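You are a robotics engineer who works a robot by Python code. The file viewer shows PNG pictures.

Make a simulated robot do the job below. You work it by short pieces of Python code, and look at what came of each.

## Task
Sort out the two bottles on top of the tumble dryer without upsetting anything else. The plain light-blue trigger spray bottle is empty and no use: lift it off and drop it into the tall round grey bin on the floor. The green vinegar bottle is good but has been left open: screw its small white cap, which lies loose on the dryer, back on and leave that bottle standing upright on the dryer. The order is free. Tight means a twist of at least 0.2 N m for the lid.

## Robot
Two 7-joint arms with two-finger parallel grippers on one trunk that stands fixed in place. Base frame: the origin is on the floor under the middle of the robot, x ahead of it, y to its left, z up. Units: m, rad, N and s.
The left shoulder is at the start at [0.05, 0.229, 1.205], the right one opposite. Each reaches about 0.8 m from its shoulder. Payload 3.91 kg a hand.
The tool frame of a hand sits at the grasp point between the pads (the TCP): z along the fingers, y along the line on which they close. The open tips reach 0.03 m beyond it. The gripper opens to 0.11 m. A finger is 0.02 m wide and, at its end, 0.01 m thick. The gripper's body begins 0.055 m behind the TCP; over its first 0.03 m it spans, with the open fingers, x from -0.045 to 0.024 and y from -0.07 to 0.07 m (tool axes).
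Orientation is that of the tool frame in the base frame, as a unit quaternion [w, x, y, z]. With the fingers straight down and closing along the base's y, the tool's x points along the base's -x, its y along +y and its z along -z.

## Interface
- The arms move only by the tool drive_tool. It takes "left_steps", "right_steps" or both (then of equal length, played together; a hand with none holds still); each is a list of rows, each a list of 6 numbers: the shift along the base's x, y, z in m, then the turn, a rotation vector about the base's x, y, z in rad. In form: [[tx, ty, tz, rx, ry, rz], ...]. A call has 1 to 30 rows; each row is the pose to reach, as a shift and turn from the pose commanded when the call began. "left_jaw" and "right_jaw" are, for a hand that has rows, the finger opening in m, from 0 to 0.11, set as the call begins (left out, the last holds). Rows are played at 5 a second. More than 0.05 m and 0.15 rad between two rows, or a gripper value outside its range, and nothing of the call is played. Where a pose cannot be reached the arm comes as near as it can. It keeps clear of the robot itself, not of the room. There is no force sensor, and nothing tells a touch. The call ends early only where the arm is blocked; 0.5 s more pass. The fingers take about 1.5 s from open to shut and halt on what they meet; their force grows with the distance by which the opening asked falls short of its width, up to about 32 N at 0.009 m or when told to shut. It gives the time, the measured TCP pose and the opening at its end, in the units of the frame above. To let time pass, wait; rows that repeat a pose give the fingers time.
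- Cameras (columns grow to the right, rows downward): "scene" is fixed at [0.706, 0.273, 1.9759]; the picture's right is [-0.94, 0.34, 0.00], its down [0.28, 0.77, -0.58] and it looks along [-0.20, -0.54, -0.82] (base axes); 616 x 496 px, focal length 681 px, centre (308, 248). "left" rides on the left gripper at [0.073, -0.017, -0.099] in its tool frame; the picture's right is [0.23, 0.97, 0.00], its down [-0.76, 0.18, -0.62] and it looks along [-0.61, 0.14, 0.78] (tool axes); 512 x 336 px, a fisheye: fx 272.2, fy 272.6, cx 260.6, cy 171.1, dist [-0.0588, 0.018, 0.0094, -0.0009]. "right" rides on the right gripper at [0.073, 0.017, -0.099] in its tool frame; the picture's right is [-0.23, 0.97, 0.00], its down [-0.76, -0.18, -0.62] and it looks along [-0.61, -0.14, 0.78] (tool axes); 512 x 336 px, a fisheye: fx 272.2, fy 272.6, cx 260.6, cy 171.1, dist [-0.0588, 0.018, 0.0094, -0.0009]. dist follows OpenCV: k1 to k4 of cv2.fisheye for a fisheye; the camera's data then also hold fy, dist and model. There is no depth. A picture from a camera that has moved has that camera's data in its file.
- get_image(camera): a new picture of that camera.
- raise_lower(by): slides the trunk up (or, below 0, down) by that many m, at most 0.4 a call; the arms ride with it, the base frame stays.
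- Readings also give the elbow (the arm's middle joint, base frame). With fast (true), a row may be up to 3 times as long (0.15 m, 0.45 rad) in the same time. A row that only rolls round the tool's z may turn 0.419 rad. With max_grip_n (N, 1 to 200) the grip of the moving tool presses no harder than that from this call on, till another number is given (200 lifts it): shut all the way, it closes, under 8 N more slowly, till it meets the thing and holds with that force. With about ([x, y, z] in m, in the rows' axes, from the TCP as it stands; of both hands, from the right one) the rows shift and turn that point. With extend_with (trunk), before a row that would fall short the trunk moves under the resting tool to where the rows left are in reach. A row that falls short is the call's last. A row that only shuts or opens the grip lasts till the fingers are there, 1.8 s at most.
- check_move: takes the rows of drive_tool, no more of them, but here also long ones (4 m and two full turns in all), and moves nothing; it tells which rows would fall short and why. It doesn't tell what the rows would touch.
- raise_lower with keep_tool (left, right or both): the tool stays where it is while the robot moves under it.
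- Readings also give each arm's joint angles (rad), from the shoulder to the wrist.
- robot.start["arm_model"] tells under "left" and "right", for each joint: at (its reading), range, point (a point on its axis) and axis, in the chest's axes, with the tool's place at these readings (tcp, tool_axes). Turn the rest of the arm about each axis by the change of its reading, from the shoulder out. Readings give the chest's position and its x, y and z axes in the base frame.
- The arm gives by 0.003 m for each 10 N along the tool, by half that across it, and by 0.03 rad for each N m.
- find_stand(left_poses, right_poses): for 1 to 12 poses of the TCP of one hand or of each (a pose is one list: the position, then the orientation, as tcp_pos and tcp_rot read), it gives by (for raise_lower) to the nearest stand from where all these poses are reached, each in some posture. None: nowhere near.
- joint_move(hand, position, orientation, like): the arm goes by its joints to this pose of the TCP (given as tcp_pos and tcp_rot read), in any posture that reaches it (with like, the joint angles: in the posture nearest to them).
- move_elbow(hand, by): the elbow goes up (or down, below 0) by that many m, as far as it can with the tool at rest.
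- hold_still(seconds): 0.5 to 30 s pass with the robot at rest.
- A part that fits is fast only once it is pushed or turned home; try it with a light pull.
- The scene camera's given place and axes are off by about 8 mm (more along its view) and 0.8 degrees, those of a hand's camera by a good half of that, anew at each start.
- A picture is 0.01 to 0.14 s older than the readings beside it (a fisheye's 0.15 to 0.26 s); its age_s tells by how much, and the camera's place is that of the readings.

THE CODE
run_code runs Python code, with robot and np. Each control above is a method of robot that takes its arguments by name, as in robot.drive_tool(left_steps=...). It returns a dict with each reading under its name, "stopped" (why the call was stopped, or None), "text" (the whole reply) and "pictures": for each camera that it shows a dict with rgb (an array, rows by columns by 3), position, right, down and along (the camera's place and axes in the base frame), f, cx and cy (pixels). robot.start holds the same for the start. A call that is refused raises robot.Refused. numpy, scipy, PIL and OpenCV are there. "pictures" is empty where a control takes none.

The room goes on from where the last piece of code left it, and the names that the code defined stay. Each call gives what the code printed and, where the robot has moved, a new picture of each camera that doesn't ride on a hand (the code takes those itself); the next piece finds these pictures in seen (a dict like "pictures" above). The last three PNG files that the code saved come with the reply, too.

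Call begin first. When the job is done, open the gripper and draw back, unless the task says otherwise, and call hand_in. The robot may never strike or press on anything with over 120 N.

Request:
begin()

```text
The code runs in /workdir/runs/start0.
time: 0.0
left_tcp_pos: [0.4632, -0.0057, 1.1894]
left_tcp_rot: [0.0, 0.0, 1.0, 0.0]
left_grip_width: 0.1101
left_joint angles: [2.061, 0.159, -1.705, 1.325, -1.089, 1.641, -1.993]
left_elbow: [0.3216, 0.2598, 1.3477]
right_tcp_pos: [0.366, -0.4113, 1.2217]
right_tcp_rot: [-0.001, 0.0, 1.0, 0.0]
right_grip_width: 0.1099
right_joint angles: [-0.072, 2.091, 0.344, 1.765, -1.007, 1.696, -2.803]
right_elbow: [0.0792, -0.4957, 1.3636]
trunk travel left (down, up): [-0.425, 0.078]
chest position: [-0.0007, 0.0004, 1.2058]
chest axes: [[1.0, 0.0, 0.0], [0.0, 1.0, 0.0], [0.0, 0.0, 1.0]]
at 0 s; pictures: scene
```

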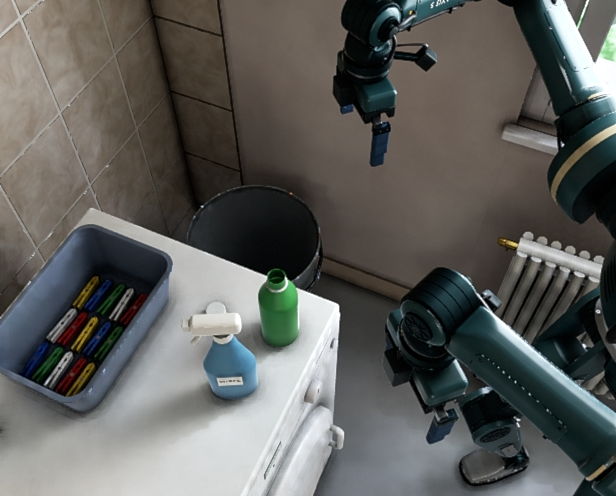

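```python
import numpy as np, cv2
from PIL import Image
print(robot.start.keys())
for k,v in robot.start.items():
    if k not in('pictures','text'): print(k,v)
for c in ['scene','left','right']:
    r=robot.get_image(camera=c)
    p=r['pictures'][c]
    print({k:v for k,v in p.items() if k!='rgb'})
    im=Image.fromarray(p['rgb']); im=im.resize((im.width*2,im.height*2),Image.LANCZOS); im.save(f'{c}.png')
```

```text
dict_keys(['stopped', 'text', 'time', 'left_tcp_pos', 'left_tcp_rot', 'left_grip_width', 'left_joint angles', 'left_elbow', 'right_tcp_pos', 'right_tcp_rot', 'right_grip_width', 'right_joint angles', 'right_elbow', 'trunk travel left (down, up)', 'chest position', 'chest axes', 'pictures', 'arm_model'])
stopped None
time 0.0
left_tcp_pos [0.4632, -0.0057, 1.1894]
left_tcp_rot [0.0, 0.0, 1.0, 0.0]
left_grip_width 0.1101
left_joint angles [2.061, 0.159, -1.705, 1.325, -1.089, 1.641, -1.993]
left_elbow [0.3216, 0.2598, 1.3477]
right_tcp_pos [0.366, -0.4113, 1.2217]
right_tcp_rot [-0.001, 0.0, 1.0, 0.0]
right_grip_width 0.1099
right_joint angles [-0.072, 2.091, 0.344, 1.765, -1.007, 1.696, -2.803]
right_elbow [0.0792, -0.4957, 1.3636]
trunk travel left (down, up) [-0.425, 0.078]
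chest position [-0.0007, 0.0004, 1.2058]
chest axes [[1.0, 0.0, 0.0], [0.0, 1.0, 0.0], [0.0, 0.0, 1.0]]
arm_model {'left': {'at': [2.06106, 0.15952, -1.70571, 1.32418, -1.08961, 1.64113, -1.99282], 'range': [[-1.15192, 2.96706], [-0.40143, 2.56563], [-2.56563, 2.56563], [0.03491, 2.51327], [-2.86234, 2.86234], [-2.00713, 2.00713], [-3.00197, 3.00197]], 'point': [[0.05, 0.1646, 0.0], [0.05, 0.229, 0.0], [0.131, 0.2438, 0.0432], [0.3241, 0.2587, 0.1432], [0.3792, 0.1792, 0.1592], [0.4626, -0.0064, 0.1736], [0.4626, -0.0064, 0.1186]], 'axis': [[0.0, -1.0, 0.0], [-0.4709, 0.0, 0.8822], [-0.871, -0.1589, -0.4649], [0.4477, 0.1328, -0.8842], [-0.4088, 0.9099, -0.0703], [0.9122, 0.4098, 0.0], [-0.0001, 0.0, 1.0]], 'slides': [False, False, False, False, False, False, False], 'tcp': [0.4626, -0.0064, -0.0164], 'tool_axes': [[-1.0, -0.0002, -0.0001], [-0.0002, 1.0, 0.0], [0.0001, 0.0, -1.0]]}, 'right': {'at': [-0.07069, 2.09021, 0.34383, 1.76366, -1.00775, 1.69716, -2.80213], 'range': [[-1.15192, 2.96706], [-0.40143, 2.56563], [-2.56563, 2.56563], [0.03491, 2.51327], [-2.86234, 2.86234], [-2.00713, 2.00713], [-3.00197, 3.00197]], 'point': [[0.05, -0.1646, 0.0], [0.05, -0.229, 0.0], [0.0533, -0.3097, 0.046], [0.0801, -0.4948, 0.158], [0.1742, -0.4794, 0.1807], [0.365, -0.412, 0.2064], [0.365, -0.412, 0.1514]], 'axis': [[0.0, -1.0, 0.0], [-0.9975, 0.0, 0.0707], [0.0351, -0.8681, 0.4951], [-0.2784, 0.4673, 0.8391], [0.9353, 0.3306, 0.1262], [-0.3333, 0.9428, 0.0005], [0.0, 0.0005, -1.0]], 'slides': [False, False, False, False, False, False, False], 'tcp': [0.365, -0.4119, 0.0164], 'tool_axes': [[-1.0, -0.0005, 0.0], [-0.0005, 1.0, 0.0005], [0.0, 0.0005, -1.0]]}}
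{'position': array([0.706 , 0.273 , 1.9759]), 'right': array([-0.939,  0.344,  0.   ]), 'down': array([ 0.2811,  0.7672, -0.5765]), 'along': array([-0.1983, -0.5413, -0.8171]), 'f': 681.4, 'cx': 308.0, 'cy': 248.0, 'age_s': 0.032}
{'position': array([ 0.3893, -0.0233,  1.2865]), 'right': array([-2.277e-01,  9.737e-01, -5.000e-04]), 'down': array([0.761 , 0.1782, 0.6237]), 'along': array([ 0.6074,  0.1416, -0.7816]), 'f': 272.2, 'cx': 260.6, 'cy': 171.1, 'fy': 272.6, 'dist': array([-0.0588,  0.018 ,  0.0094, -0.0009]), 'model': 'fisheye', 'age_s': 0.211}
{'position': array([ 0.292 , -0.3952,  1.3197]), 'right': array([0.2263, 0.974 , 0.0011]), 'down': array([ 0.7614, -0.1776,  0.6236]), 'along': array([ 0.6076, -0.1402, -0.7817]), 'f': 272.2, 'cx': 260.6, 'cy': 171.1, 'fy': 272.6, 'dist': array([-0.0588,  0.018 ,  0.0094, -0.0009]), 'model': 'fisheye', 'age_s': 0.197}
at 0 s; pictures: scene.png, left.png, right.png
```

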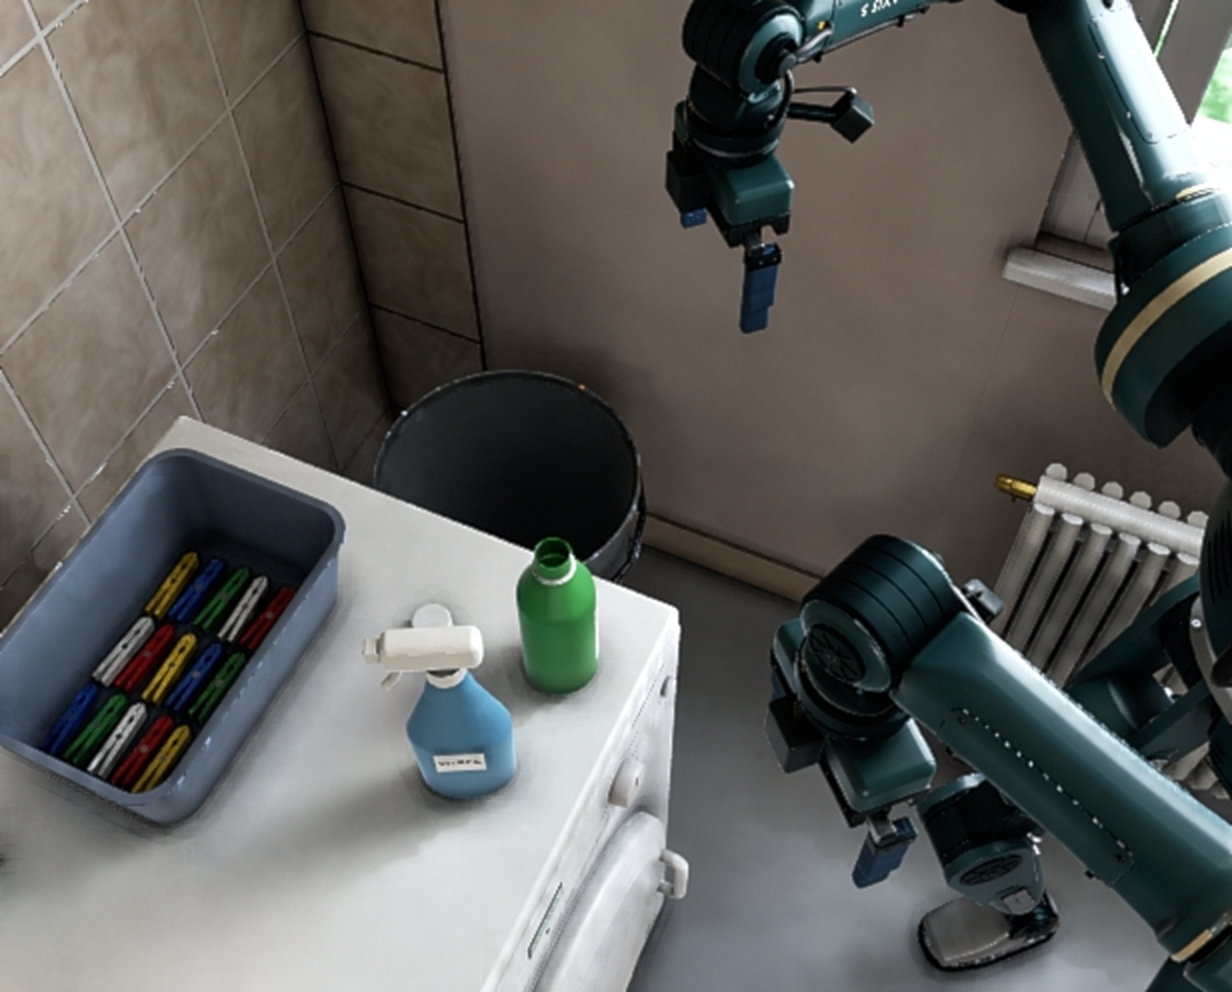

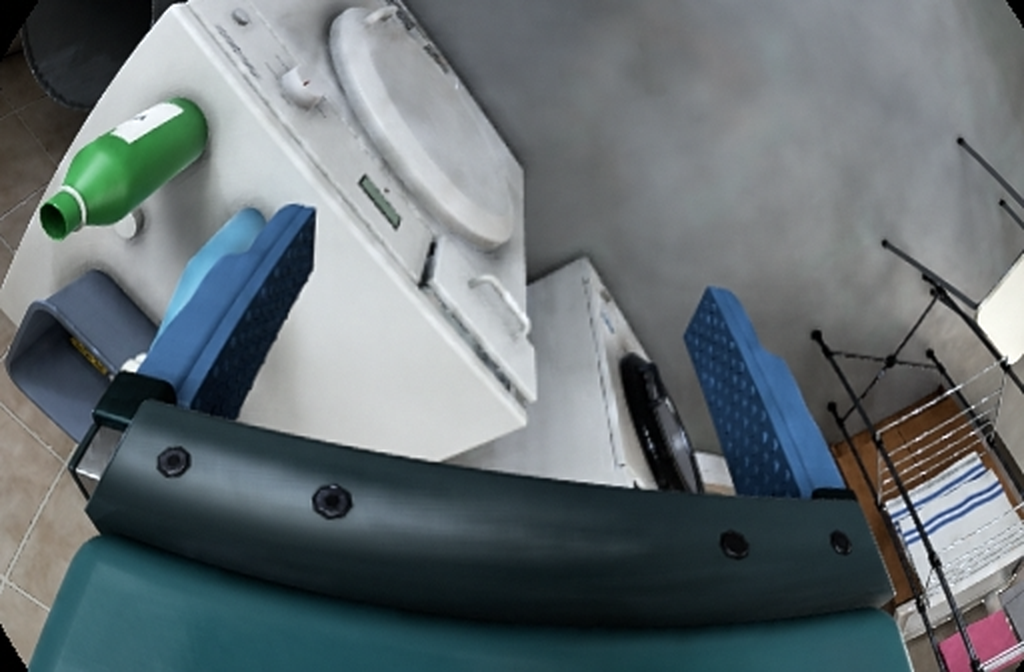

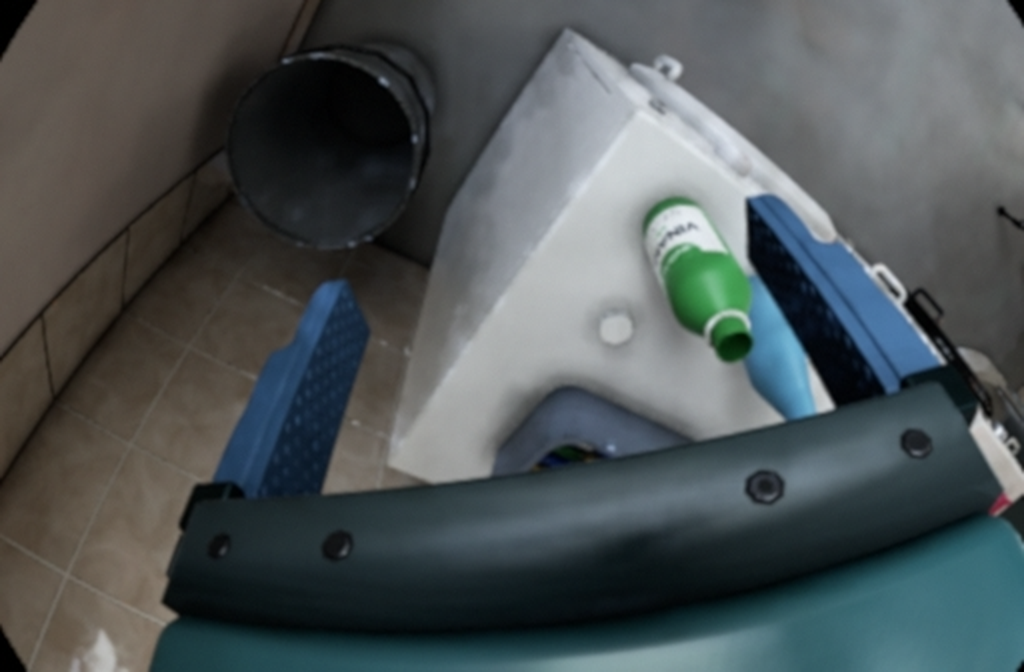

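```python
from scipy.spatial.transform import Rotation as R
def ray(p,u,v):
    if p.get('model')=='fisheye':
        K=np.array([[p['f'],0,p['cx']],[0,p['fy'],p['cy']],[0,0,1]])
        xd=(u-p['cx'])/p['f']; yd=(v-p['cy'])/p['fy']; td=np.hypot(xd,yd); k=p['dist']; t=td
        for i in range(30):
            t=t-(t*(1+k[0]*t**2+k[1]*t**4+k[2]*t**6+k[3]*t**8)-td)/(1+3*k[0]*t**2+5*k[1]*t**4+7*k[2]*t**6+9*k[3]*t**8)
        d=np.array([np.sin(t)*xd/max(td,1e-9),np.sin(t)*yd/max(td,1e-9),np.cos(t)])
    else:
        d=np.array([(u-p['cx'])/p['f'],(v-p['cy'])/p['f'],1.])
    w=d[0]*np.array(p['right'])+d[1]*np.array(p['down'])+d[2]*np.array(p['along'])
    return np.array(p['position']),w/np.linalg.norm(w)
def proj(p,X):
    X=np.atleast_2d(np.array(X,float))-np.array(p['position'])
    x=X@np.array(p['right']);y=X@np.array(p['down']);z=X@np.array(p['along'])
    if p.get('model')=='fisheye':
        r=np.hypot(x,y);t=np.arctan2(r,z);k=p['dist'];td=t*(1+k[0]*t**2+k[1]*t**4+k[2]*t**6+k[3]*t**8)
        return np.stack([p['cx']+p['f']*td*x/np.maximum(r,1e-9),p['cy']+p['fy']*td*y/np.maximum(r,1e-9)],1)
    return np.stack([p['cx']+p['f']*x/z,p['cy']+p['f']*y/z],1)
def tri(obs):
    A=np.zeros((3,3));b=np.zeros(3);rs=[]
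    for p,u,v in obs:
        o,d=ray(p,u,v);M=np.eye(3)-np.outer(d,d);A+=M;b+=M@o;rs.append((o,d))
    X=np.linalg.solve(A,b)
    return X.round(4),[round(float(np.linalg.norm(np.cross(X-o,d))),4) for o,d in rs]
def onz(p,u,v,z):
    o,d=ray(p,u,v);return (o+d*(z-o[2])/d[2]).round(4)
def snap(c,name=None,s=2):
    p=robot.get_image(camera=c)['pictures'][c]
    im=Image.fromarray(p['rgb']); im=im.resize((im.width*s,im.height*s),Image.LANCZOS); im.save((name or c)+'.png')
    return p
def crop(p,box,name,s=6):
    im=Image.fromarray(p['rgb']).crop(box); im.resize((im.width*s,im.height*s),Image.BICUBIC).save(name+'.png')
S0=robot.get_image(camera='scene')['pictures']['scene'];L0=robot.get_image(camera='left')['pictures']['left'];R0=robot.get_image(camera='right')['pictures']['right']
h=lambda p,u,v:(p,u/2-.25,v/2-.25)
print('mouth',tri([h(S0,553,551),h(L0,56,221),h(R0,733,345)]))
print('cap',tri([h(S0,432,618),h(L0,126,222),h(R0,616,327)]))
print('corner',tri([h(S0,677,610),h(L0,176,5),h(R0,641,107)]))
print('corner back',tri([h(S0,184,417),h(R0,390,464)]))
print('bin',tri([h(S0,509,486),h(R0,325,148)]))
crop(S0,(160,240,340,420),'a',5)
```

```text
mouth (array([ 0.5462, -0.305 ,  1.0442]), [0.0053, 0.0025, 0.0047])
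cap (array([ 0.6452, -0.3791,  0.876 ]), [0.0056, 0.0017, 0.0063])
corner (array([ 0.4256, -0.32  ,  0.8578]), [0.0038, 0.0045, 0.0057])
corner back (array([ 0.8236, -0.7112,  0.8585]), [0.0055, 0.0055])
bin (array([ 0.4701, -0.7783,  0.4787]), [0.0066, 0.0066])
at 0 s; pictures: a.png
```

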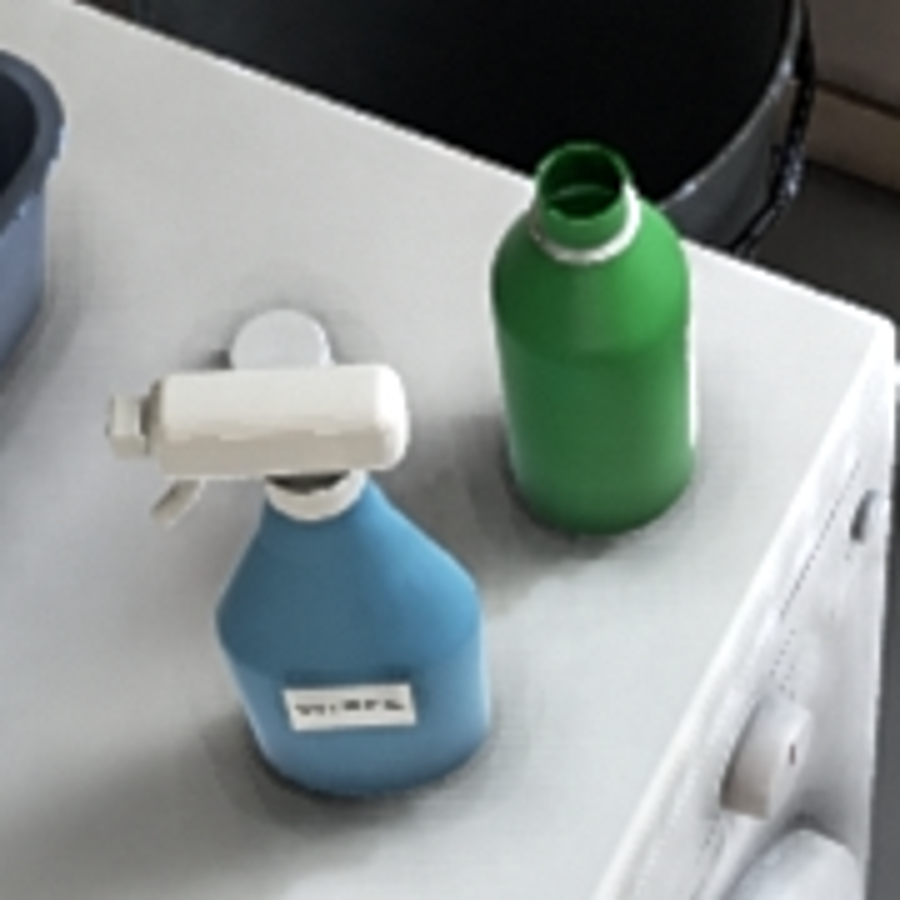

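```python
c5=lambda u,v:(160+u/5-.4,240+v/5-.4)
for n,u,v in [('sprbase front',370,795),('sprbase',368,730),('greenbase front',600,533),('greenbase',600,460)]:
    print(n,onz(S0,*c5(u,v),0.858))
for z in (1.04,1.06,1.08,1.10):
    print(z,onz(S0,*c5(315,400),z),onz(S0,*c5(110,415),z),onz(S0,*c5(405,400),z))
for z in (0.45,0.48,0.5,0.55):
    print(z,[onz(S0,u/2,v/2,z) for u,v in [(376,480),(510,372),(641,480),(590,565)]])
    print(z,[onz(R0,u/2,v/2,z) for u,v in [(228,150),(325,52),(420,140),(325,248)]])
print([onz(S0,u/2,v/2,0.858) for u,v in [(677,610),(184,417),(490,985)]])
print([onz(L0,u/2,v/2,0.858) for u,v in [(176,5),(526,422)]])
def quat(r): 
    q=r.as_quat(); return [q[3],q[0],q[1],q[2]]
def rot(q): return R.from_quat([q[1],q[2],q[3],q[0]])
cmd={h:(np.array(robot.start[h+'_tcp_pos']),rot(robot.start[h+'_tcp_rot'])) for h in('left','right')}
last=robot.start
def show(r):
    print('t',r['time'],'stopped',r['stopped'])
    for h in('left','right'):
        if h+'_tcp_pos' in r: print(' ',h,r[h+'_tcp_pos'],r[h+'_tcp_rot'],'w',r[h+'_grip_width'],'q',r.get(h+'_joint angles'),'el',r.get(h+'_elbow'))
def mkrows(hand,pos,ro=None,step=0.04,astep=0.12,n=None):
    p0,r0=cmd[hand]
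    pos=p0 if pos is None else np.array(pos,float); ro=r0 if ro is None else ro
    d=pos-p0; rv=(ro*r0.inv()).as_rotvec()
    n=n or max(1,int(np.ceil(np.linalg.norm(d)/step)),int(np.ceil(np.linalg.norm(rv)/astep)))
    return [list(map(float,np.r_[d*i/n,rv*i/n])) for i in range(1,n+1)],pos,ro
def go(hand,pos=None,ro=None,jaw=None,step=0.04,astep=0.12,hold=0,quiet=False,**kw):
    global last
    rows,pos,ro=mkrows(hand,pos,ro,step,astep)
    rows+= [rows[-1]]*hold
    assert len(rows)<=30,len(rows)
    a={hand+'_steps':rows}
    if jaw is not None:a[hand+'_jaw']=jaw
    r=robot.drive_tool(**a,**kw); last=r
    if r['stopped']:
        print(r['text']); cmd[hand]=(np.array(r[hand+'_tcp_pos']),rot(r[hand+'_tcp_rot']))
    else: cmd[hand]=(pos,ro)
    if not quiet: show(r)
    return r
def chk(hand,pos,ro=None):
    rows,pos,ro=mkrows(hand,pos,ro,0.05,0.15)
    r=robot.check_move(**{hand+'_steps':rows}); print(r['text']); return r
DOWN=rot([0,0,1,0])
def yaw(a): return R.from_euler('z',a,degrees=True)*DOWN
chk('left',[0.55,-0.10,1.22],yaw(-30))
```

```text
sprbase front [ 0.6662 -0.2114  0.858 ]
sprbase [ 0.6599 -0.2349  0.858 ]
greenbase front [ 0.5586 -0.2797  0.858 ]
greenbase [ 0.549  -0.3081  0.858 ]
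1.04 [ 0.6515 -0.2642  1.04  ] [ 0.7131 -0.2811  1.04  ] [ 0.6251 -0.2545  1.04  ]
1.06 [ 0.6527 -0.2527  1.06  ] [ 0.7129 -0.2692  1.06  ] [ 0.6268 -0.2433  1.06  ]
1.08 [ 0.6539 -0.2413  1.08  ] [ 0.7128 -0.2574  1.08  ] [ 0.6285 -0.232   1.08  ]
1.1 [ 0.655  -0.2298  1.1   ] [ 0.7126 -0.2456  1.1   ] [ 0.6303 -0.2207  1.1   ]
0.45 [array([ 0.6378, -0.8773,  0.45  ]), array([ 0.405 , -0.9999,  0.45  ]), array([ 0.2939, -0.7514,  0.45  ]), array([ 0.4064, -0.6448,  0.45  ])]
0.45 [array([ 0.4077, -0.9726,  0.45  ]), array([ 0.3095, -0.7252,  0.45  ]), array([ 0.511 , -0.6179,  0.45  ]), array([ 0.6604, -0.8627,  0.45  ])]
0.48 [array([ 0.6391, -0.8547,  0.48  ]), array([ 0.4109, -0.9749,  0.48  ]), array([ 0.302 , -0.7312,  0.48  ]), array([ 0.4123, -0.6267,  0.48  ])]
0.48 [array([ 0.4037, -0.9527,  0.48  ]), array([ 0.3089, -0.7138,  0.48  ]), array([ 0.5034, -0.6103,  0.48  ]), array([ 0.6477, -0.8465,  0.48  ])]
0.5 [array([ 0.64  , -0.8396,  0.5   ]), array([ 0.4149, -0.9582,  0.5   ]), array([ 0.3074, -0.7178,  0.5   ]), array([ 0.4162, -0.6147,  0.5   ])]
0.5 [array([ 0.4011, -0.9394,  0.5   ]), array([ 0.3085, -0.7062,  0.5   ]), array([ 0.4984, -0.6051,  0.5   ]), array([ 0.6393, -0.8358,  0.5   ])]
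0.55 [array([ 0.6422, -0.8019,  0.55  ]), array([ 0.4247, -0.9165,  0.55  ]), array([ 0.3209, -0.6842,  0.55  ]), array([ 0.4261, -0.5846,  0.55  ])]
0.55 [array([ 0.3944, -0.9062,  0.55  ]), array([ 0.3074, -0.6872,  0.55  ]), array([ 0.4858, -0.5923,  0.55  ]), array([ 0.6181, -0.8089,  0.55  ])]
[array([ 0.4259, -0.3235,  0.858 ]), array([ 0.8245, -0.7181,  0.858 ]), array([ 0.6944, -0.0521,  0.858 ])]
[array([ 0.4303, -0.3177,  0.858 ]), array([0.8353, 0.0864, 0.858 ])]
left hand would fall short: row 4 (row 4: joint 2 at its end (1 is at the shoulder); short by 0.023 m and 0.087 rad; no clear posture reaches the last pose from here; it does with the tool turned by [-0.262, -0.454, 0.0] rad about the base axes; with extend_with the robot looks for a place from which the rows are in reach)
at 0 s; pictures: scene
```

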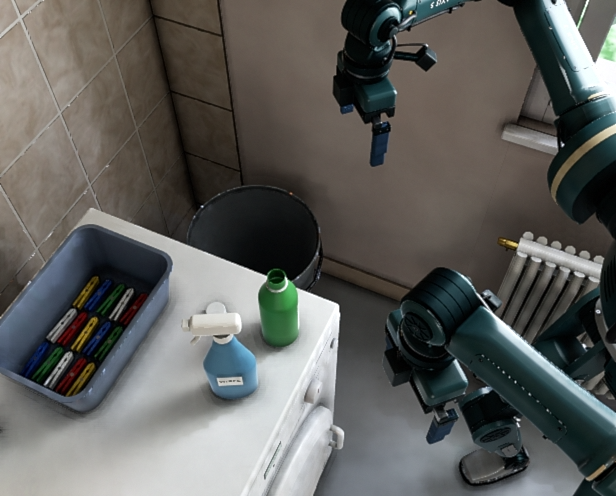

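```python
print('wall foot',[onz(S0,u/2,v/2,0.0) for u,v in [(645,545),(800,607)]], onz(R0,305/2,50/2,0))
for n,(u,v) in {'sill':(1005,265),'rad valve':(1000,485),'rad top':(1060,500),'radtop2':(1200,545)}.items():
    print(n,[ (onz(S0,u/2,v/2,z), round(float(onz(S0,u/2,v/2,z)[:2].sum()),2)) for z in (0.5,0.6,0.7,0.8,0.9,1.0)])
def ori(az,tilt,roll=0):
    return R.from_euler('z',az,degrees=True)*R.from_euler('y',-tilt,degrees=True)*R.from_euler('z',roll,degrees=True)*DOWN
def stand(**k):
    a={h+'_poses':[list(map(float,p))+list(map(float,quat(o))) for p,o in v] for h,v in k.items()}
    r=robot.find_stand(**a); print(r['text']); return r
stand(right=[([0.65,-0.24,1.07],ori(-17,40))])
stand(right=[([0.475,-0.78,0.62],ori(-52,40))])
stand(right=[([0.645,-0.38,0.885],ori(0,0))])
stand(right=[([0.645,-0.38,0.885],ori(-14,15))])
stand(right=[([0.547,-0.306,1.05],ori(0,0))],left=[([0.547,-0.306,0.93],ori(-45,90,180))])
stand(right=[([0.547,-0.306,1.05],ori(0,0))],left=[([0.547,-0.306,0.93],ori(-45,75,180))])
```

```text
wall foot [array([ 0.215 , -0.9213, -0.    ]), array([ 0.015 , -0.7157,  0.    ])] [ 0.293 -0.945  0.   ]
sill [(array([-0.3485, -0.9029,  0.5   ]), -1.25), (array([-0.277 , -0.8232,  0.6   ]), -1.1), (array([-0.2056, -0.7435,  0.7   ]), -0.95), (array([-0.1341, -0.6639,  0.8   ]), -0.8), (array([-0.0627, -0.5842,  0.9   ]), -0.65), (array([ 0.0087, -0.5045,  1.    ]), -0.5)]
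rad valve [(array([-0.139 , -0.5455,  0.5   ]), -0.68), (array([-0.0817, -0.49  ,  0.6   ]), -0.57), (array([-0.0245, -0.4346,  0.7   ]), -0.46), (array([ 0.0328, -0.3791,  0.8   ]), -0.35), (array([ 0.09  , -0.3237,  0.9   ]), -0.23), (array([ 0.1473, -0.2682,  1.    ]), -0.12)]
rad top [(array([-0.2014, -0.4966,  0.5   ]), -0.7), (array([-0.1399, -0.4445,  0.6   ]), -0.58), (array([-0.0784, -0.3923,  0.7   ]), -0.47), (array([-0.017 , -0.3402,  0.8   ]), -0.36), (array([ 0.0445, -0.288 ,  0.9   ]), -0.24), (array([ 0.106 , -0.2359,  1.    ]), -0.13)]
radtop2 [(array([-0.3344, -0.3723,  0.5   ]), -0.71), (array([-0.2639, -0.3285,  0.6   ]), -0.59), (array([-0.1934, -0.2848,  0.7   ]), -0.48), (array([-0.1229, -0.2411,  0.8   ]), -0.36), (array([-0.0524, -0.1974,  0.9   ]), -0.25), (array([ 0.0181, -0.1537,  1.    ]), -0.14)]
by: 0.0
by: -0.4
by: None
by: -0.1
by: -0.1
by: -0.1
at 0 s; pictures: scene
```

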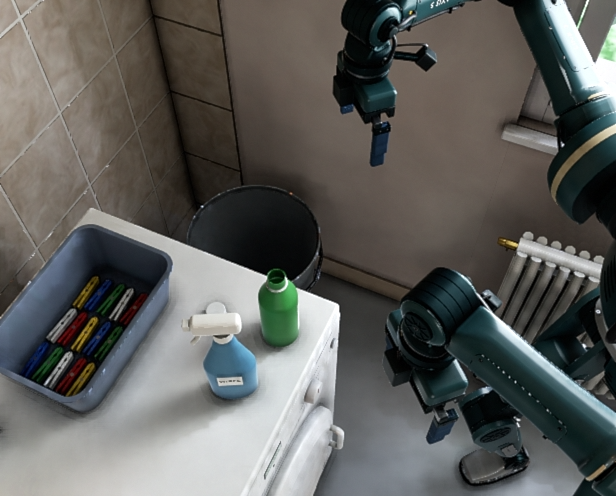

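```python
chk('left',[0.48,-0.04,1.18],ori(-45,30))
r=go('left',[0.48,-0.04,1.18],ori(-45,30),hold=2)
L1=snap('left')
```

```text
every row is in reach
t 2.2 stopped None
  left [0.4796, -0.0398, 1.18] [0.239, 0.37, 0.892, -0.097] w 0.1101 q [1.981, 0.339, -1.623, 1.677, -1.47, 1.175, -2.538] el [0.3234, 0.3116, 1.3227]
  right [0.366, -0.4113, 1.2218] [-0.001, 0.0, 1.0, 0.0] w 0.1099 q [-0.072, 2.091, 0.344, 1.763, -1.007, 1.696, -2.803] el [0.0792, -0.4957, 1.3636]
at 2 s; pictures: scene, left.png
```

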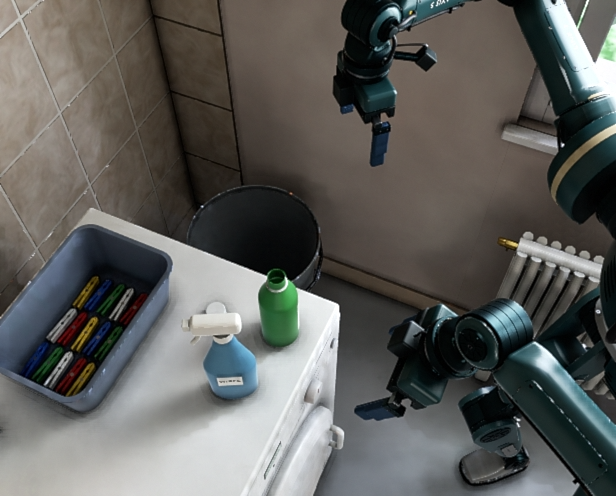

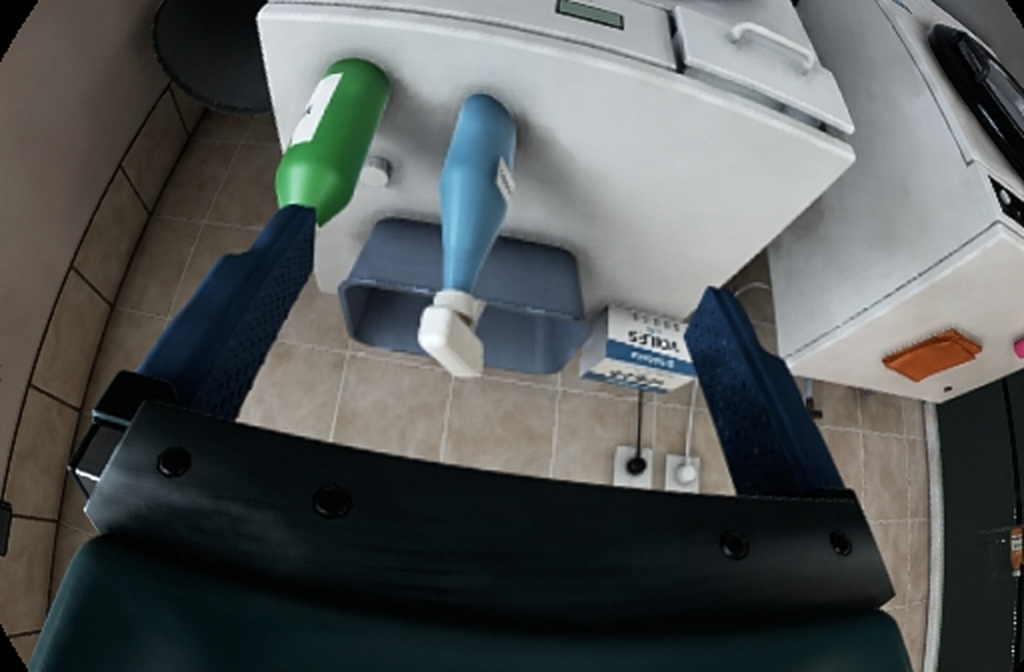

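```python
crop(L1,(180,30,300,200),'a',5)
print('head rear top',tri([h(L1,432,325),(S0,*c5(400,395))]))
print('collar',tri([h(L1,456,300),(S0,*c5(315,480))]))
print('cap',tri([h(L1,375,177),h(S0,432,618),h(L0,126,222),h(R0,616,327)]))
go('left',[0.36,0.12,1.2],ori(-30,30))
chk('right',[0.53,-0.22,1.2],ori(-17,30))
go('right',[0.53,-0.22,1.2],ori(-17,30),hold=2)
R1=snap('right')
```

```text
head rear top (array([ 0.6306, -0.2302,  1.0843]), [0.0015, 0.0015])
collar (array([ 0.6587, -0.2342,  1.0493]), [0.0021, 0.0021])
cap (array([ 0.645 , -0.3789,  0.8773]), [0.0016, 0.0052, 0.0015, 0.0068])
t 3.9 stopped None
  left [0.3583, 0.1206, 1.1984] [0.249, 0.252, 0.933, -0.069] w 0.1101 q [2.194, 0.908, -1.585, 2.313, -1.379, 1.333, -2.206] el [0.2195, 0.4619, 1.3234]
  right [0.3661, -0.4113, 1.2218] [-0.001, 0.0, 1.0, 0.0] w 0.1099 q [-0.072, 2.091, 0.344, 1.763, -1.007, 1.698, -2.803] el [0.0792, -0.4957, 1.3636]
every row is in reach
t 6.2 stopped None
  left [0.3577, 0.1203, 1.1984] [0.248, 0.248, 0.934, -0.067] w 0.1101 q [2.192, 0.902, -1.585, 2.313, -1.382, 1.337, -2.196] el [0.2176, 0.46, 1.3259]
  right [0.5291, -0.2206, 1.1965] [0.259, 0.141, 0.955, -0.038] w 0.1099 q [-0.658, 2.522, 0.846, 1.765, -1.395, 1.176, -1.892] el [0.2198, -0.3968, 1.4033]
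at 6 s; pictures: scene, a.png, right.png
```

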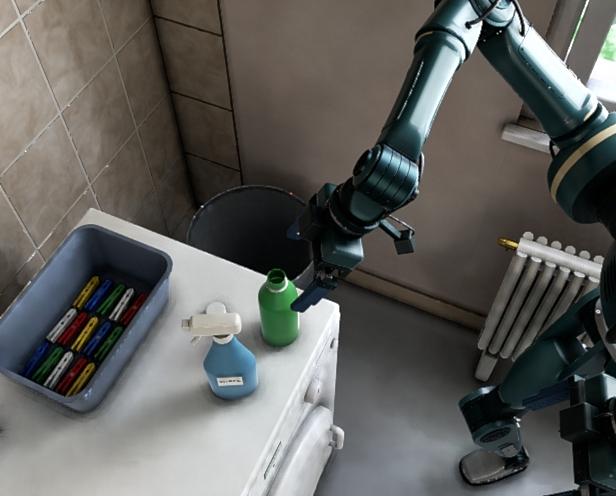

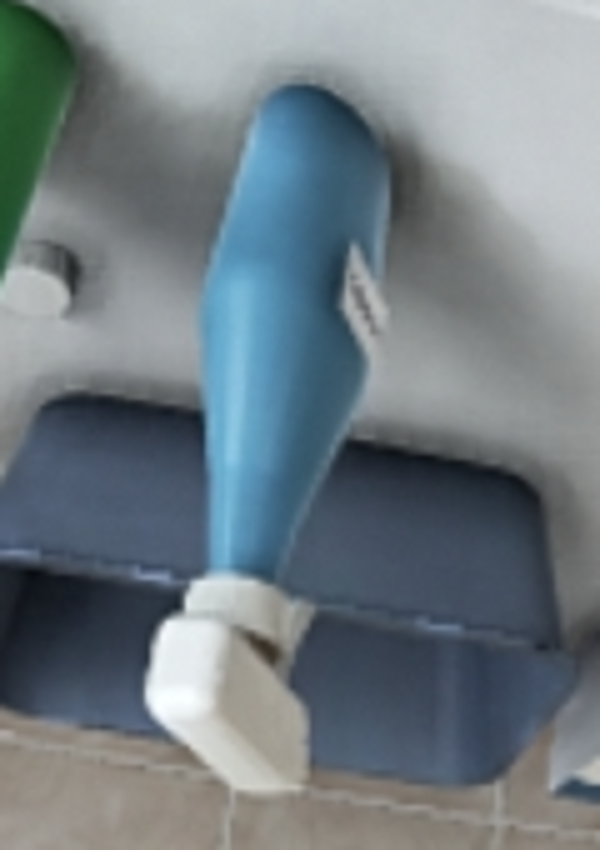

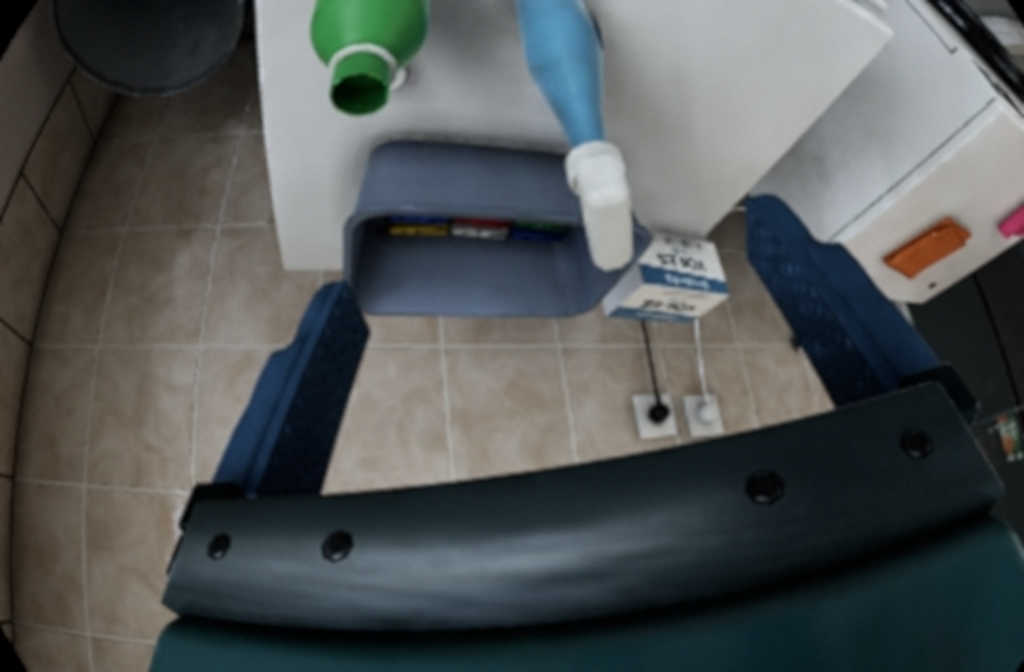

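```python
print('rear',tri([h(L1,432,322),(S0,*c5(402,410)),h(R1,604,185)]))
print('front top',tri([h(L1,471,373),(S0,*c5(160,400)),h(R1,612,266)]))
print('mouth',tri([h(S0,553,551),h(L0,56,221),h(R0,733,345),h(R1,360,94)]))
crop(R1,(250,20,350,150),'a',6)
print(robot.raise_lower(by=-0.0)['text'] if 0 else '')
chk('right',[0.60,-0.222,1.14],ori(-17,35))
chk('right',[0.655,-0.239,1.072],ori(-17,35))
```

```text
rear (array([ 0.6292, -0.2209,  1.0875]), [0.0052, 0.0039, 0.0057])
front top (array([ 0.6969, -0.242 ,  1.0966]), [0.002, 0.0047, 0.0051])
mouth (array([ 0.5469, -0.3032,  1.0434]), [0.0071, 0.0011, 0.0039, 0.0051])

every row is in reach
right hand would fall short: row 4 (row 4: joint 1, 2 at its end (1 is at the shoulder); short by 0.022 m and 0.017 rad; another posture of the arm reaches the last pose; with extend_with the robot looks for a place from which the rows are in reach)
at 6 s; pictures: scene, a.png
```

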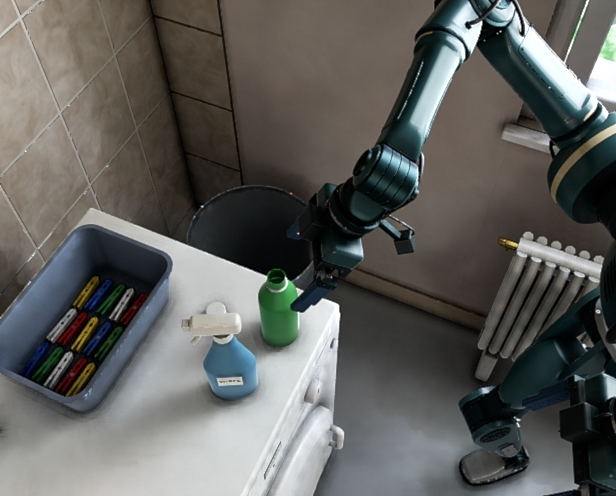

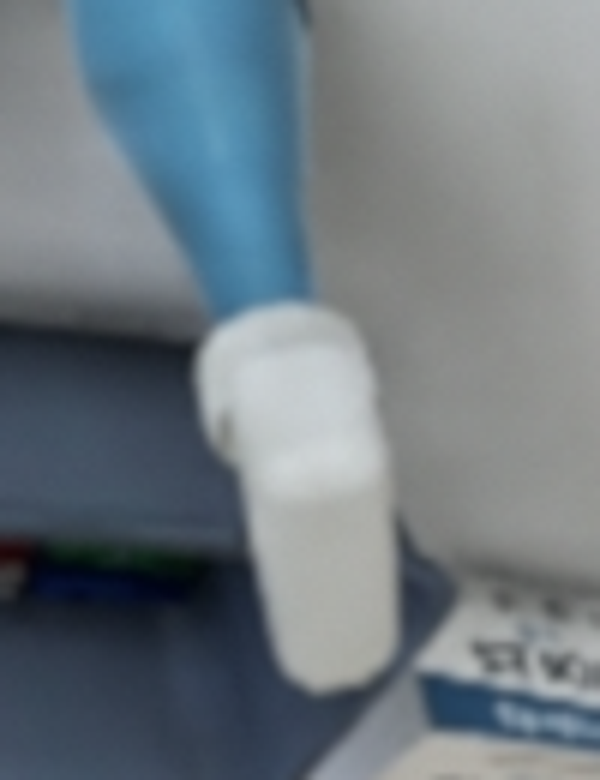

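```python
from scipy.optimize import least_squares
AM=robot.start['arm_model']
def fk(hand,q,cz):
    m=AM[hand];Rt=np.eye(3);t=np.zeros(3);pts=[]
    for i in range(7):
        a=np.array(m['axis'][i]);a=a/np.linalg.norm(a);p=np.array(m['point'][i])
        pts.append(Rt@p+t)
        Ri=R.from_rotvec(a*(q[i]-m['at'][i])).as_matrix()
        t=Rt@(p-Ri@p)+t;Rt=Rt@Ri
    off=np.array([0,0,cz])
    return Rt@np.array(m['tcp'])+t+off,R.from_matrix(Rt@np.array(m['tool_axes']).T),np.array(pts)+off
def ik(hand,pos,ro,cz,q0,el=None,w=0.01):
    rg=np.array(AM[hand]['range'])
    def f(q):
        p,r,pts=fk(hand,q,cz)
        e=[(p-pos)*10,(r*ro.inv()).as_rotvec()*2,w*(q-q0)]
        return np.concatenate(e)
    q0=np.clip(np.array(q0,float),rg[:,0]+.01,rg[:,1]-.01)
    s=least_squares(f,q0,bounds=(rg[:,0],rg[:,1]))
    p,r,pts=fk(hand,s.x,cz)
    return s.x,np.linalg.norm(p-pos),(r*ro.inv()).magnitude(),pts
def sols(hand,pos,ro,cz,n=25):
    rg=np.array(AM[hand]['range']);out=[];rs=np.random.RandomState(0)
    for i in range(n):
        q,e,a,pts=ik(hand,np.array(pos),ro,cz,rs.uniform(rg[:,0],rg[:,1]),w=0.002)
        if e<.002 and a<.01: out.append((float(np.min(np.minimum(q-rg[:,0],rg[:,1]-q))),q,pts[3]))
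    out.sort(key=lambda x:-x[0])
    for m,q,e in out[:8]: print(round(m,2),q.round(2),e.round(3))
    return out
print(last['chest position'],fk('right',last['right_joint angles'],last['chest position'][2])[0],last['right_tcp_pos'])
o=sols('right',[0.655,-0.233,1.075],ori(-17,35),1.206)
print();o=sols('right',[0.475,-0.77,0.66],ori(-52,45),0.8)
print();o=sols('right',[0.645,-0.379,0.885],ori(-14,15),1.08)
print();o=sols('right',[0.547,-0.304,1.05],ori(0,0),1.1)
print();o=sols('left',[0.547,-0.304,0.93],ori(-45,90,180),1.1)
```

```text
[-0.0007, 0.0004, 1.2058] [ 0.52841584 -0.22035695  1.1970422 ] [0.5291, -0.2206, 1.1965]
0.65 [ 1.83  0.57 -1.91  1.34 -1.88  1.14 -1.96] [ 0.313 -0.382  1.268]
0.6 [ 1.48  0.59 -1.34  1.34 -2.21  1.41 -2.11] [ 0.318 -0.386  1.186]
0.5 [ 1.34  0.55 -1.11  1.34 -2.36  1.5  -2.19] [ 0.319 -0.375  1.152]
0.47 [ 1.29  0.52 -1.01  1.34  0.72 -1.54  0.91] [ 0.319 -0.369  1.139]
0.34 [ 1.11  0.38 -0.66  1.34  0.44 -1.66  0.73] [ 0.319 -0.333  1.091]
0.3 [ 1.05  0.28 -0.49  1.34  0.29 -1.7   0.62] [ 0.319 -0.307  1.071]
0.28 [ 1.01  0.2  -0.36  1.34  0.16 -1.73  0.52] [ 0.318 -0.283  1.059]
0.27 [ 0.99  0.15 -0.28  1.34  0.08 -1.73  0.46] [ 0.318 -0.269  1.053]

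0.97 [ 0.9   1.33 -0.66  1.01  0.9  -1.02  0.59] [ 0.127 -0.527  0.759]
0.81 [ 1.52  0.41  1.52  1.01 -1.05 -0.94 -0.65] [ 0.326 -0.371  0.786]
0.78 [ 0.69  1.02  0.15  1.01  0.42 -1.23  0.3 ] [ 0.167 -0.494  0.689]
0.78 [ 1.07  0.56  0.92  1.01 -0.42 -1.23 -0.29] [ 0.28  -0.406  0.689]
0.75 [ 1.01  0.6   0.82  1.01 -0.31 -1.25 -0.21] [ 0.266 -0.417  0.679]
0.74 [ 0.74  0.91  0.32  1.01  0.25 -1.27  0.18] [ 0.189 -0.478  0.675]
0.74 [ 0.96  0.64  0.76  1.01 -0.24 -1.27 -0.16] [ 0.257 -0.424  0.674]
0.58 [1.67 0.42 1.72 1.01 1.89 0.8  2.42] [ 0.324 -0.373  0.823]

0.44 [ 1.24  0.6  -0.84  0.92  0.92 -1.56  0.38] [ 0.304 -0.393  1.008]
0.37 [ 1.17  0.54 -0.61  0.92  0.73 -1.64  0.31] [ 0.307 -0.377  0.989]
0.34 [ 1.19 -0.04  0.69  0.92 -0.62 -1.67 -0.28] [ 0.344 -0.231  0.98 ]
0.33 [ 1.76  0.66 -2.06  0.92 -1.34  1.14 -2.67] [ 0.303 -0.404  1.12 ]
0.31 [ 1.12  0.45 -0.37  0.92  0.51 -1.7   0.23] [ 0.312 -0.356  0.973]
0.31 [ 1.16  0.01  0.58  0.92 -0.51 -1.7  -0.23] [ 0.341 -0.242  0.973]
0.31 [ 1.38  0.67 -1.19  0.92 -1.96  1.45 -2.7 ] [ 0.301 -0.408  1.04 ]
0.31 [ 1.11  0.43 -0.35  0.92  0.48 -1.7   0.22] [ 0.313 -0.353  0.971]

0.32 [ 2.02  0.73 -1.87  1.23 -1.26  1.68 -2.67] [ 0.273 -0.421  1.2  ]
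0.18 [ 1.83  0.75 -1.54  1.23 -1.46  1.83 -2.64] [ 0.283 -0.425  1.162]
0.11 [-1.    2.45  1.04  1.23  2.02 -1.59  0.43] [ 0.267 -0.412  1.226]
0.0 [-0.84  2.57  0.7   1.23  2.27 -1.44  0.33] [ 0.259 -0.387  1.266]
0.0 [ 2.35 -0.19  2.57  1.23  0.55  1.3   2.67] [ 0.28  -0.18   1.302]
0.0 [-1.15  2.41  1.32  1.23  1.85 -1.7   0.47] [ 0.274 -0.422  1.194]
0.0 [-0.84  2.57  0.7   1.23 -0.87  1.44 -2.81] [ 0.259 -0.387  1.266]
0.0 [ 2.35  0.52 -2.57  1.23 -0.77  1.39 -2.86] [ 0.257 -0.374  1.28 ]

0.06 [ 1.03 -0.34 -1.4   0.91 -0.72 -0.44 -1.46] [0.296 0.106 0.956]
0.05 [ 1.26 -0.35 -1.78  0.91  2.56  0.58  2.05] [0.32  0.105 1.009]
0.05 [ 1.27 -0.35 -1.8   0.91 -0.58 -0.59 -1.08] [0.321 0.105 1.011]
0.04 [ 1.32 -0.36 -1.87  0.91 -0.54 -0.61 -1.01] [0.323 0.102 1.023]
0.01 [ 0.86 -0.4  -1.11  0.91  2.4   0.32  1.33] [0.267 0.093 0.924]
0.0 [ 0.85 -0.4  -1.1   0.91  2.4   0.32  1.32] [0.266 0.092 0.923]
0.0 [ 0.85 -0.4  -1.09  0.91 -0.74 -0.32 -1.83] [0.265 0.092 0.922]
0.0 [ 0.85 -0.4  -1.09  0.91  2.4   0.32  1.31] [0.265 0.092 0.922]
at 6 s; pictures: none, as the robot has not moved
```

```python
go('right',[0.40,-0.38,1.24],ori(-17,30),hold=1)
qa=np.array(last['right_joint angles'])
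qb,e,a,pts=ik('right',np.array([0.40,-0.38,1.24]),ori(-17,30),1.206,[1.9,1.2,-1.7,2,-1.6,1.3,-1.96])
print(qb.round(2),e,a)
for s in np.linspace(0,1,9):
    p,r_,pts=fk('right',qa+(qb-qa)*s,1.206);print(p.round(3),pts[3].round(3),pts[5].round(3))
```

```text
t 8.0 stopped None
  left [0.3579, 0.1206, 1.1982] [0.248, 0.248, 0.934, -0.068] w 0.1101 q [2.192, 0.902, -1.587, 2.313, -1.382, 1.335, -2.196] el [0.2176, 0.46, 1.3259]
  right [0.3975, -0.3812, 1.2408] [0.259, 0.141, 0.955, -0.037] w 0.1099 q [-0.211, 1.838, 0.778, 2.065, -1.489, 1.6, -2.217] el [0.087, -0.5216, 1.2982]
[ 2.19  1.37 -1.53  2.06 -1.59  1.79 -2.2 ] 2.3254006295381872e-06 8.484545335828402e-06
[ 0.398 -0.381  1.24 ] [ 0.084 -0.524  1.296] [ 0.306 -0.353  1.404]
[ 0.384 -0.411  1.237] [ 0.061 -0.53   1.281] [ 0.293 -0.382  1.402]
[ 0.374 -0.43   1.229] [ 0.049 -0.535  1.26 ] [ 0.284 -0.404  1.394]
[ 0.371 -0.435  1.219] [ 0.049 -0.538  1.239] [ 0.282 -0.417  1.385]
[ 0.375 -0.43   1.211] [ 0.058 -0.539  1.223] [ 0.286 -0.419  1.378]
[ 0.383 -0.417  1.209] [ 0.075 -0.539  1.215] [ 0.294 -0.41   1.376]
[ 0.391 -0.401  1.213] [ 0.093 -0.536  1.218] [ 0.302 -0.394  1.381]
[ 0.398 -0.387  1.224] [ 0.109 -0.533  1.232] [ 0.308 -0.373  1.391]
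[ 0.4  -0.38  1.24] [ 0.117 -0.528  1.255] [ 0.309 -0.352  1.405]
at 8 s; pictures: scene
```

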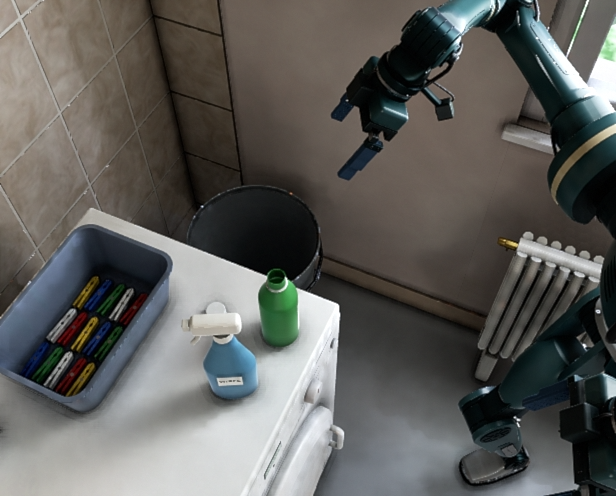

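```python
def jm(hand,pos,ro,like=None):
    global last
    a=dict(hand=hand,position=list(map(float,pos)),orientation=list(map(float,quat(ro))))
    if like is not None:a['like']=list(map(float,like))
    r=robot.joint_move(**a);last=r;show(r)
    cmd[hand]=(np.array(pos,float),ro) if not r['stopped'] else (np.array(r[hand+'_tcp_pos']),rot(r[hand+'_tcp_rot']))
    return r
jm('right',[0.40,-0.38,1.24],ori(-17,30),qb)
og=ori(-17,35); zt=og.as_matrix()[:,2]
G=np.array([0.655,-0.231,1.075])
chk('right',G-0.10*zt,og)
go('right',G-0.12*zt+[0,0,0.02],og,step=0.03,hold=3)
chk('right',G,og)
R2=snap('right')
print(proj(R2,[G,[0.6292,-0.2209,1.0875],[0.6969,-0.242,1.0966]])*2)
```

```text
t 12.7 stopped None
  left [0.3576, 0.1204, 1.1985] [0.248, 0.248, 0.934, -0.067] w 0.1101 q [2.19, 0.902, -1.587, 2.314, -1.386, 1.335, -2.196] el [0.2199, 0.4581, 1.326]
  right [0.4004, -0.3803, 1.2396] [0.257, 0.143, 0.955, -0.038] w 0.1099 q [2.084, 1.365, -1.415, 2.059, -1.609, 1.806, -2.203] el [0.1228, -0.5261, 1.2525]
every row is in reach
t 15.1 stopped None
  left [0.3578, 0.1205, 1.1983] [0.248, 0.248, 0.934, -0.067] w 0.1101 q [2.192, 0.902, -1.585, 2.311, -1.382, 1.337, -2.197] el [0.2178, 0.4614, 1.3253]
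  right [0.589, -0.2116, 1.1929] [0.299, 0.139, 0.943, -0.043] w 0.1099 q [1.892, 0.663, -1.574, 1.571, -1.887, 1.536, -1.962] el [0.2952, -0.4056, 1.285]
every row is in reach
[[515.03379972 123.42714974]
 [510.63427258 103.52330348]
 [541.28084257 209.78528542]]
at 15 s; pictures: scene, right.png
```

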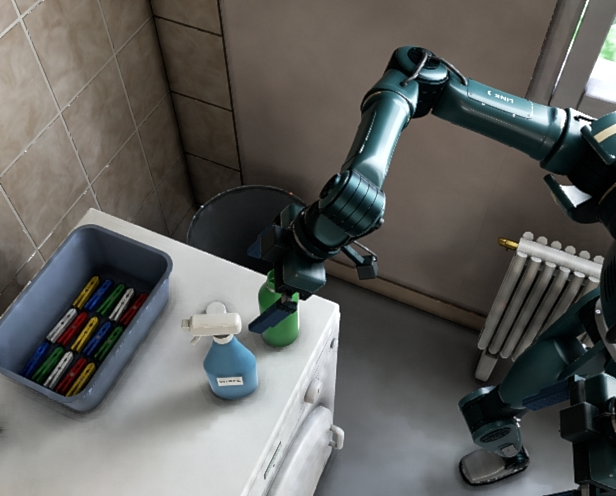

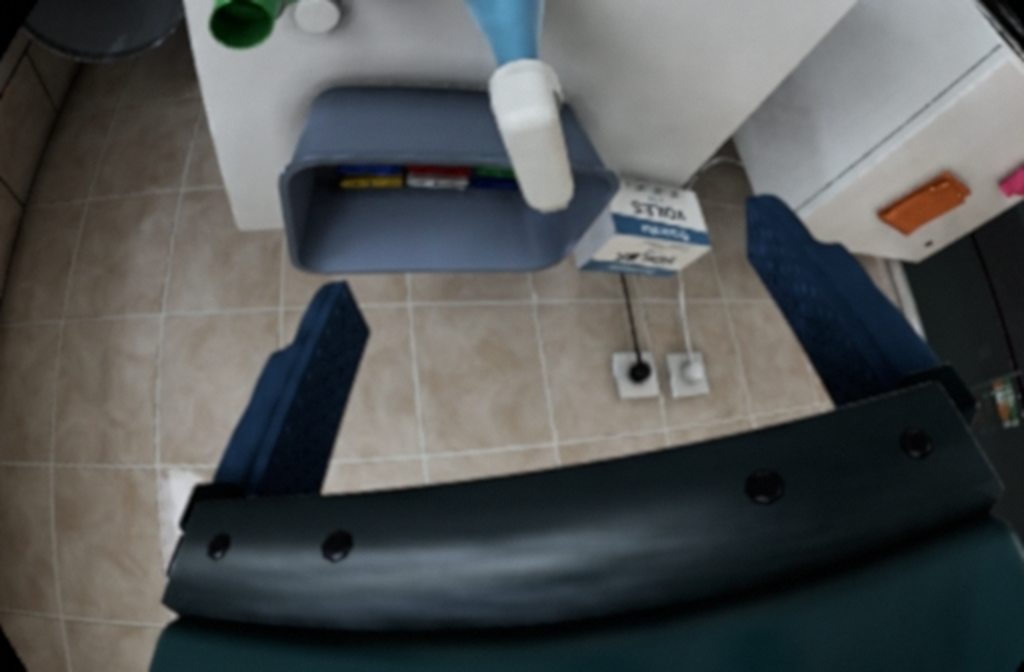

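```python
G=np.array([0.648,-0.227,1.088])
go('right',G,og,jaw=0.08,step=0.02,hold=2)
R3=snap('right')
```

```text
t 17.0 stopped None
  left [0.3576, 0.1203, 1.1984] [0.248, 0.248, 0.934, -0.067] w 0.1101 q [2.192, 0.902, -1.585, 2.313, -1.382, 1.337, -2.196] el [0.2178, 0.4614, 1.3253]
  right [0.6476, -0.2268, 1.0854] [0.298, 0.139, 0.943, -0.044] w 0.0801 q [1.714, 0.606, -1.679, 1.379, -2.0, 1.281, -1.998] el [0.3126, -0.3874, 1.2396]
at 17 s; pictures: scene, right.png
```

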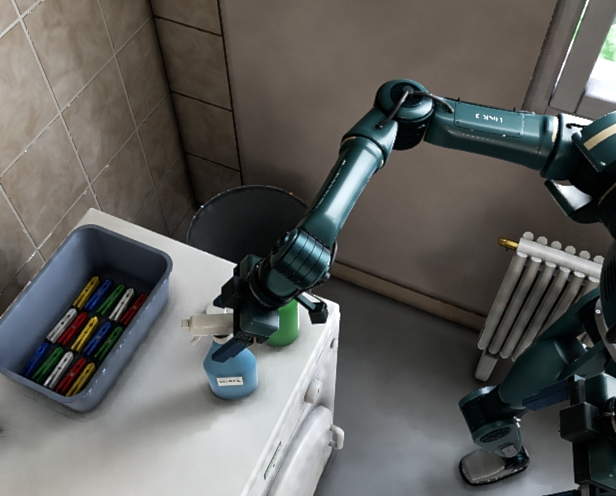

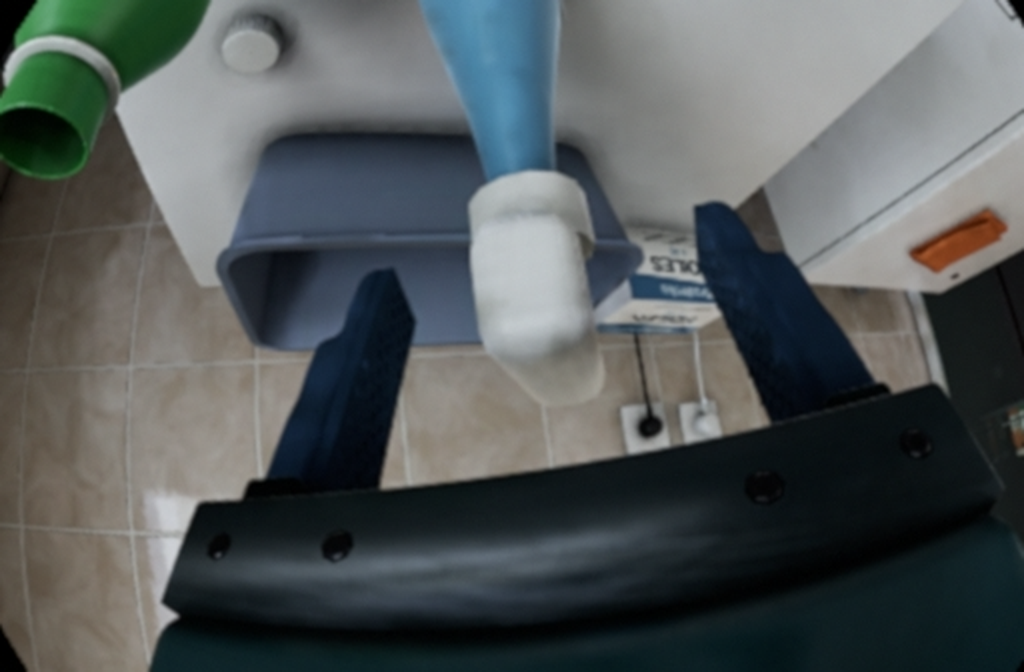

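```python
def intool(hand,X,r=None):
    r=r or last
    return rot(r[hand+'_tcp_rot']).inv().apply(np.array(X)-np.array(r[hand+'_tcp_pos'])).round(4)
for n,o in {'rear top':[h(R2,524,122),h(R3,535,335),h(R1,605,195)],'front top':[h(R2,551,208),h(R3,572,402),h(R1,612,266)],'collar':[h(R2,525,85),h(R3,530,215)]}.items():
    X,e=tri(o);print(n,X,e,intool('right',X))
print('mouth',tri([h(R0,733,345),h(R1,360,94),h(R2,243,22),h(R3,36,142)]))
print('cap',tri([h(R0,616,327),h(R2,316,13),h(R3,249,50)]))
```

```text
rear top [ 0.6354 -0.2182  1.0925] [0.0016, 0.0004, 0.0014] [ 0.0075  0.0047 -0.0139]
front top [ 0.6994 -0.2374  1.0952] [0.0008, 0.0008, 0.0007] [-0.0487  0.0048  0.0222]
collar [ 0.6567 -0.2236  1.0526] [0.0001, 0.0001] [0.0125 0.0057 0.0313]
mouth (array([ 0.5488, -0.3005,  1.039 ]), [0.002, 0.001, 0.0013, 0.0013])
cap (array([ 0.6477, -0.3758,  0.8684]), [0.0025, 0.0008, 0.0017])
at 17 s; pictures: none, as the robot has not moved
```

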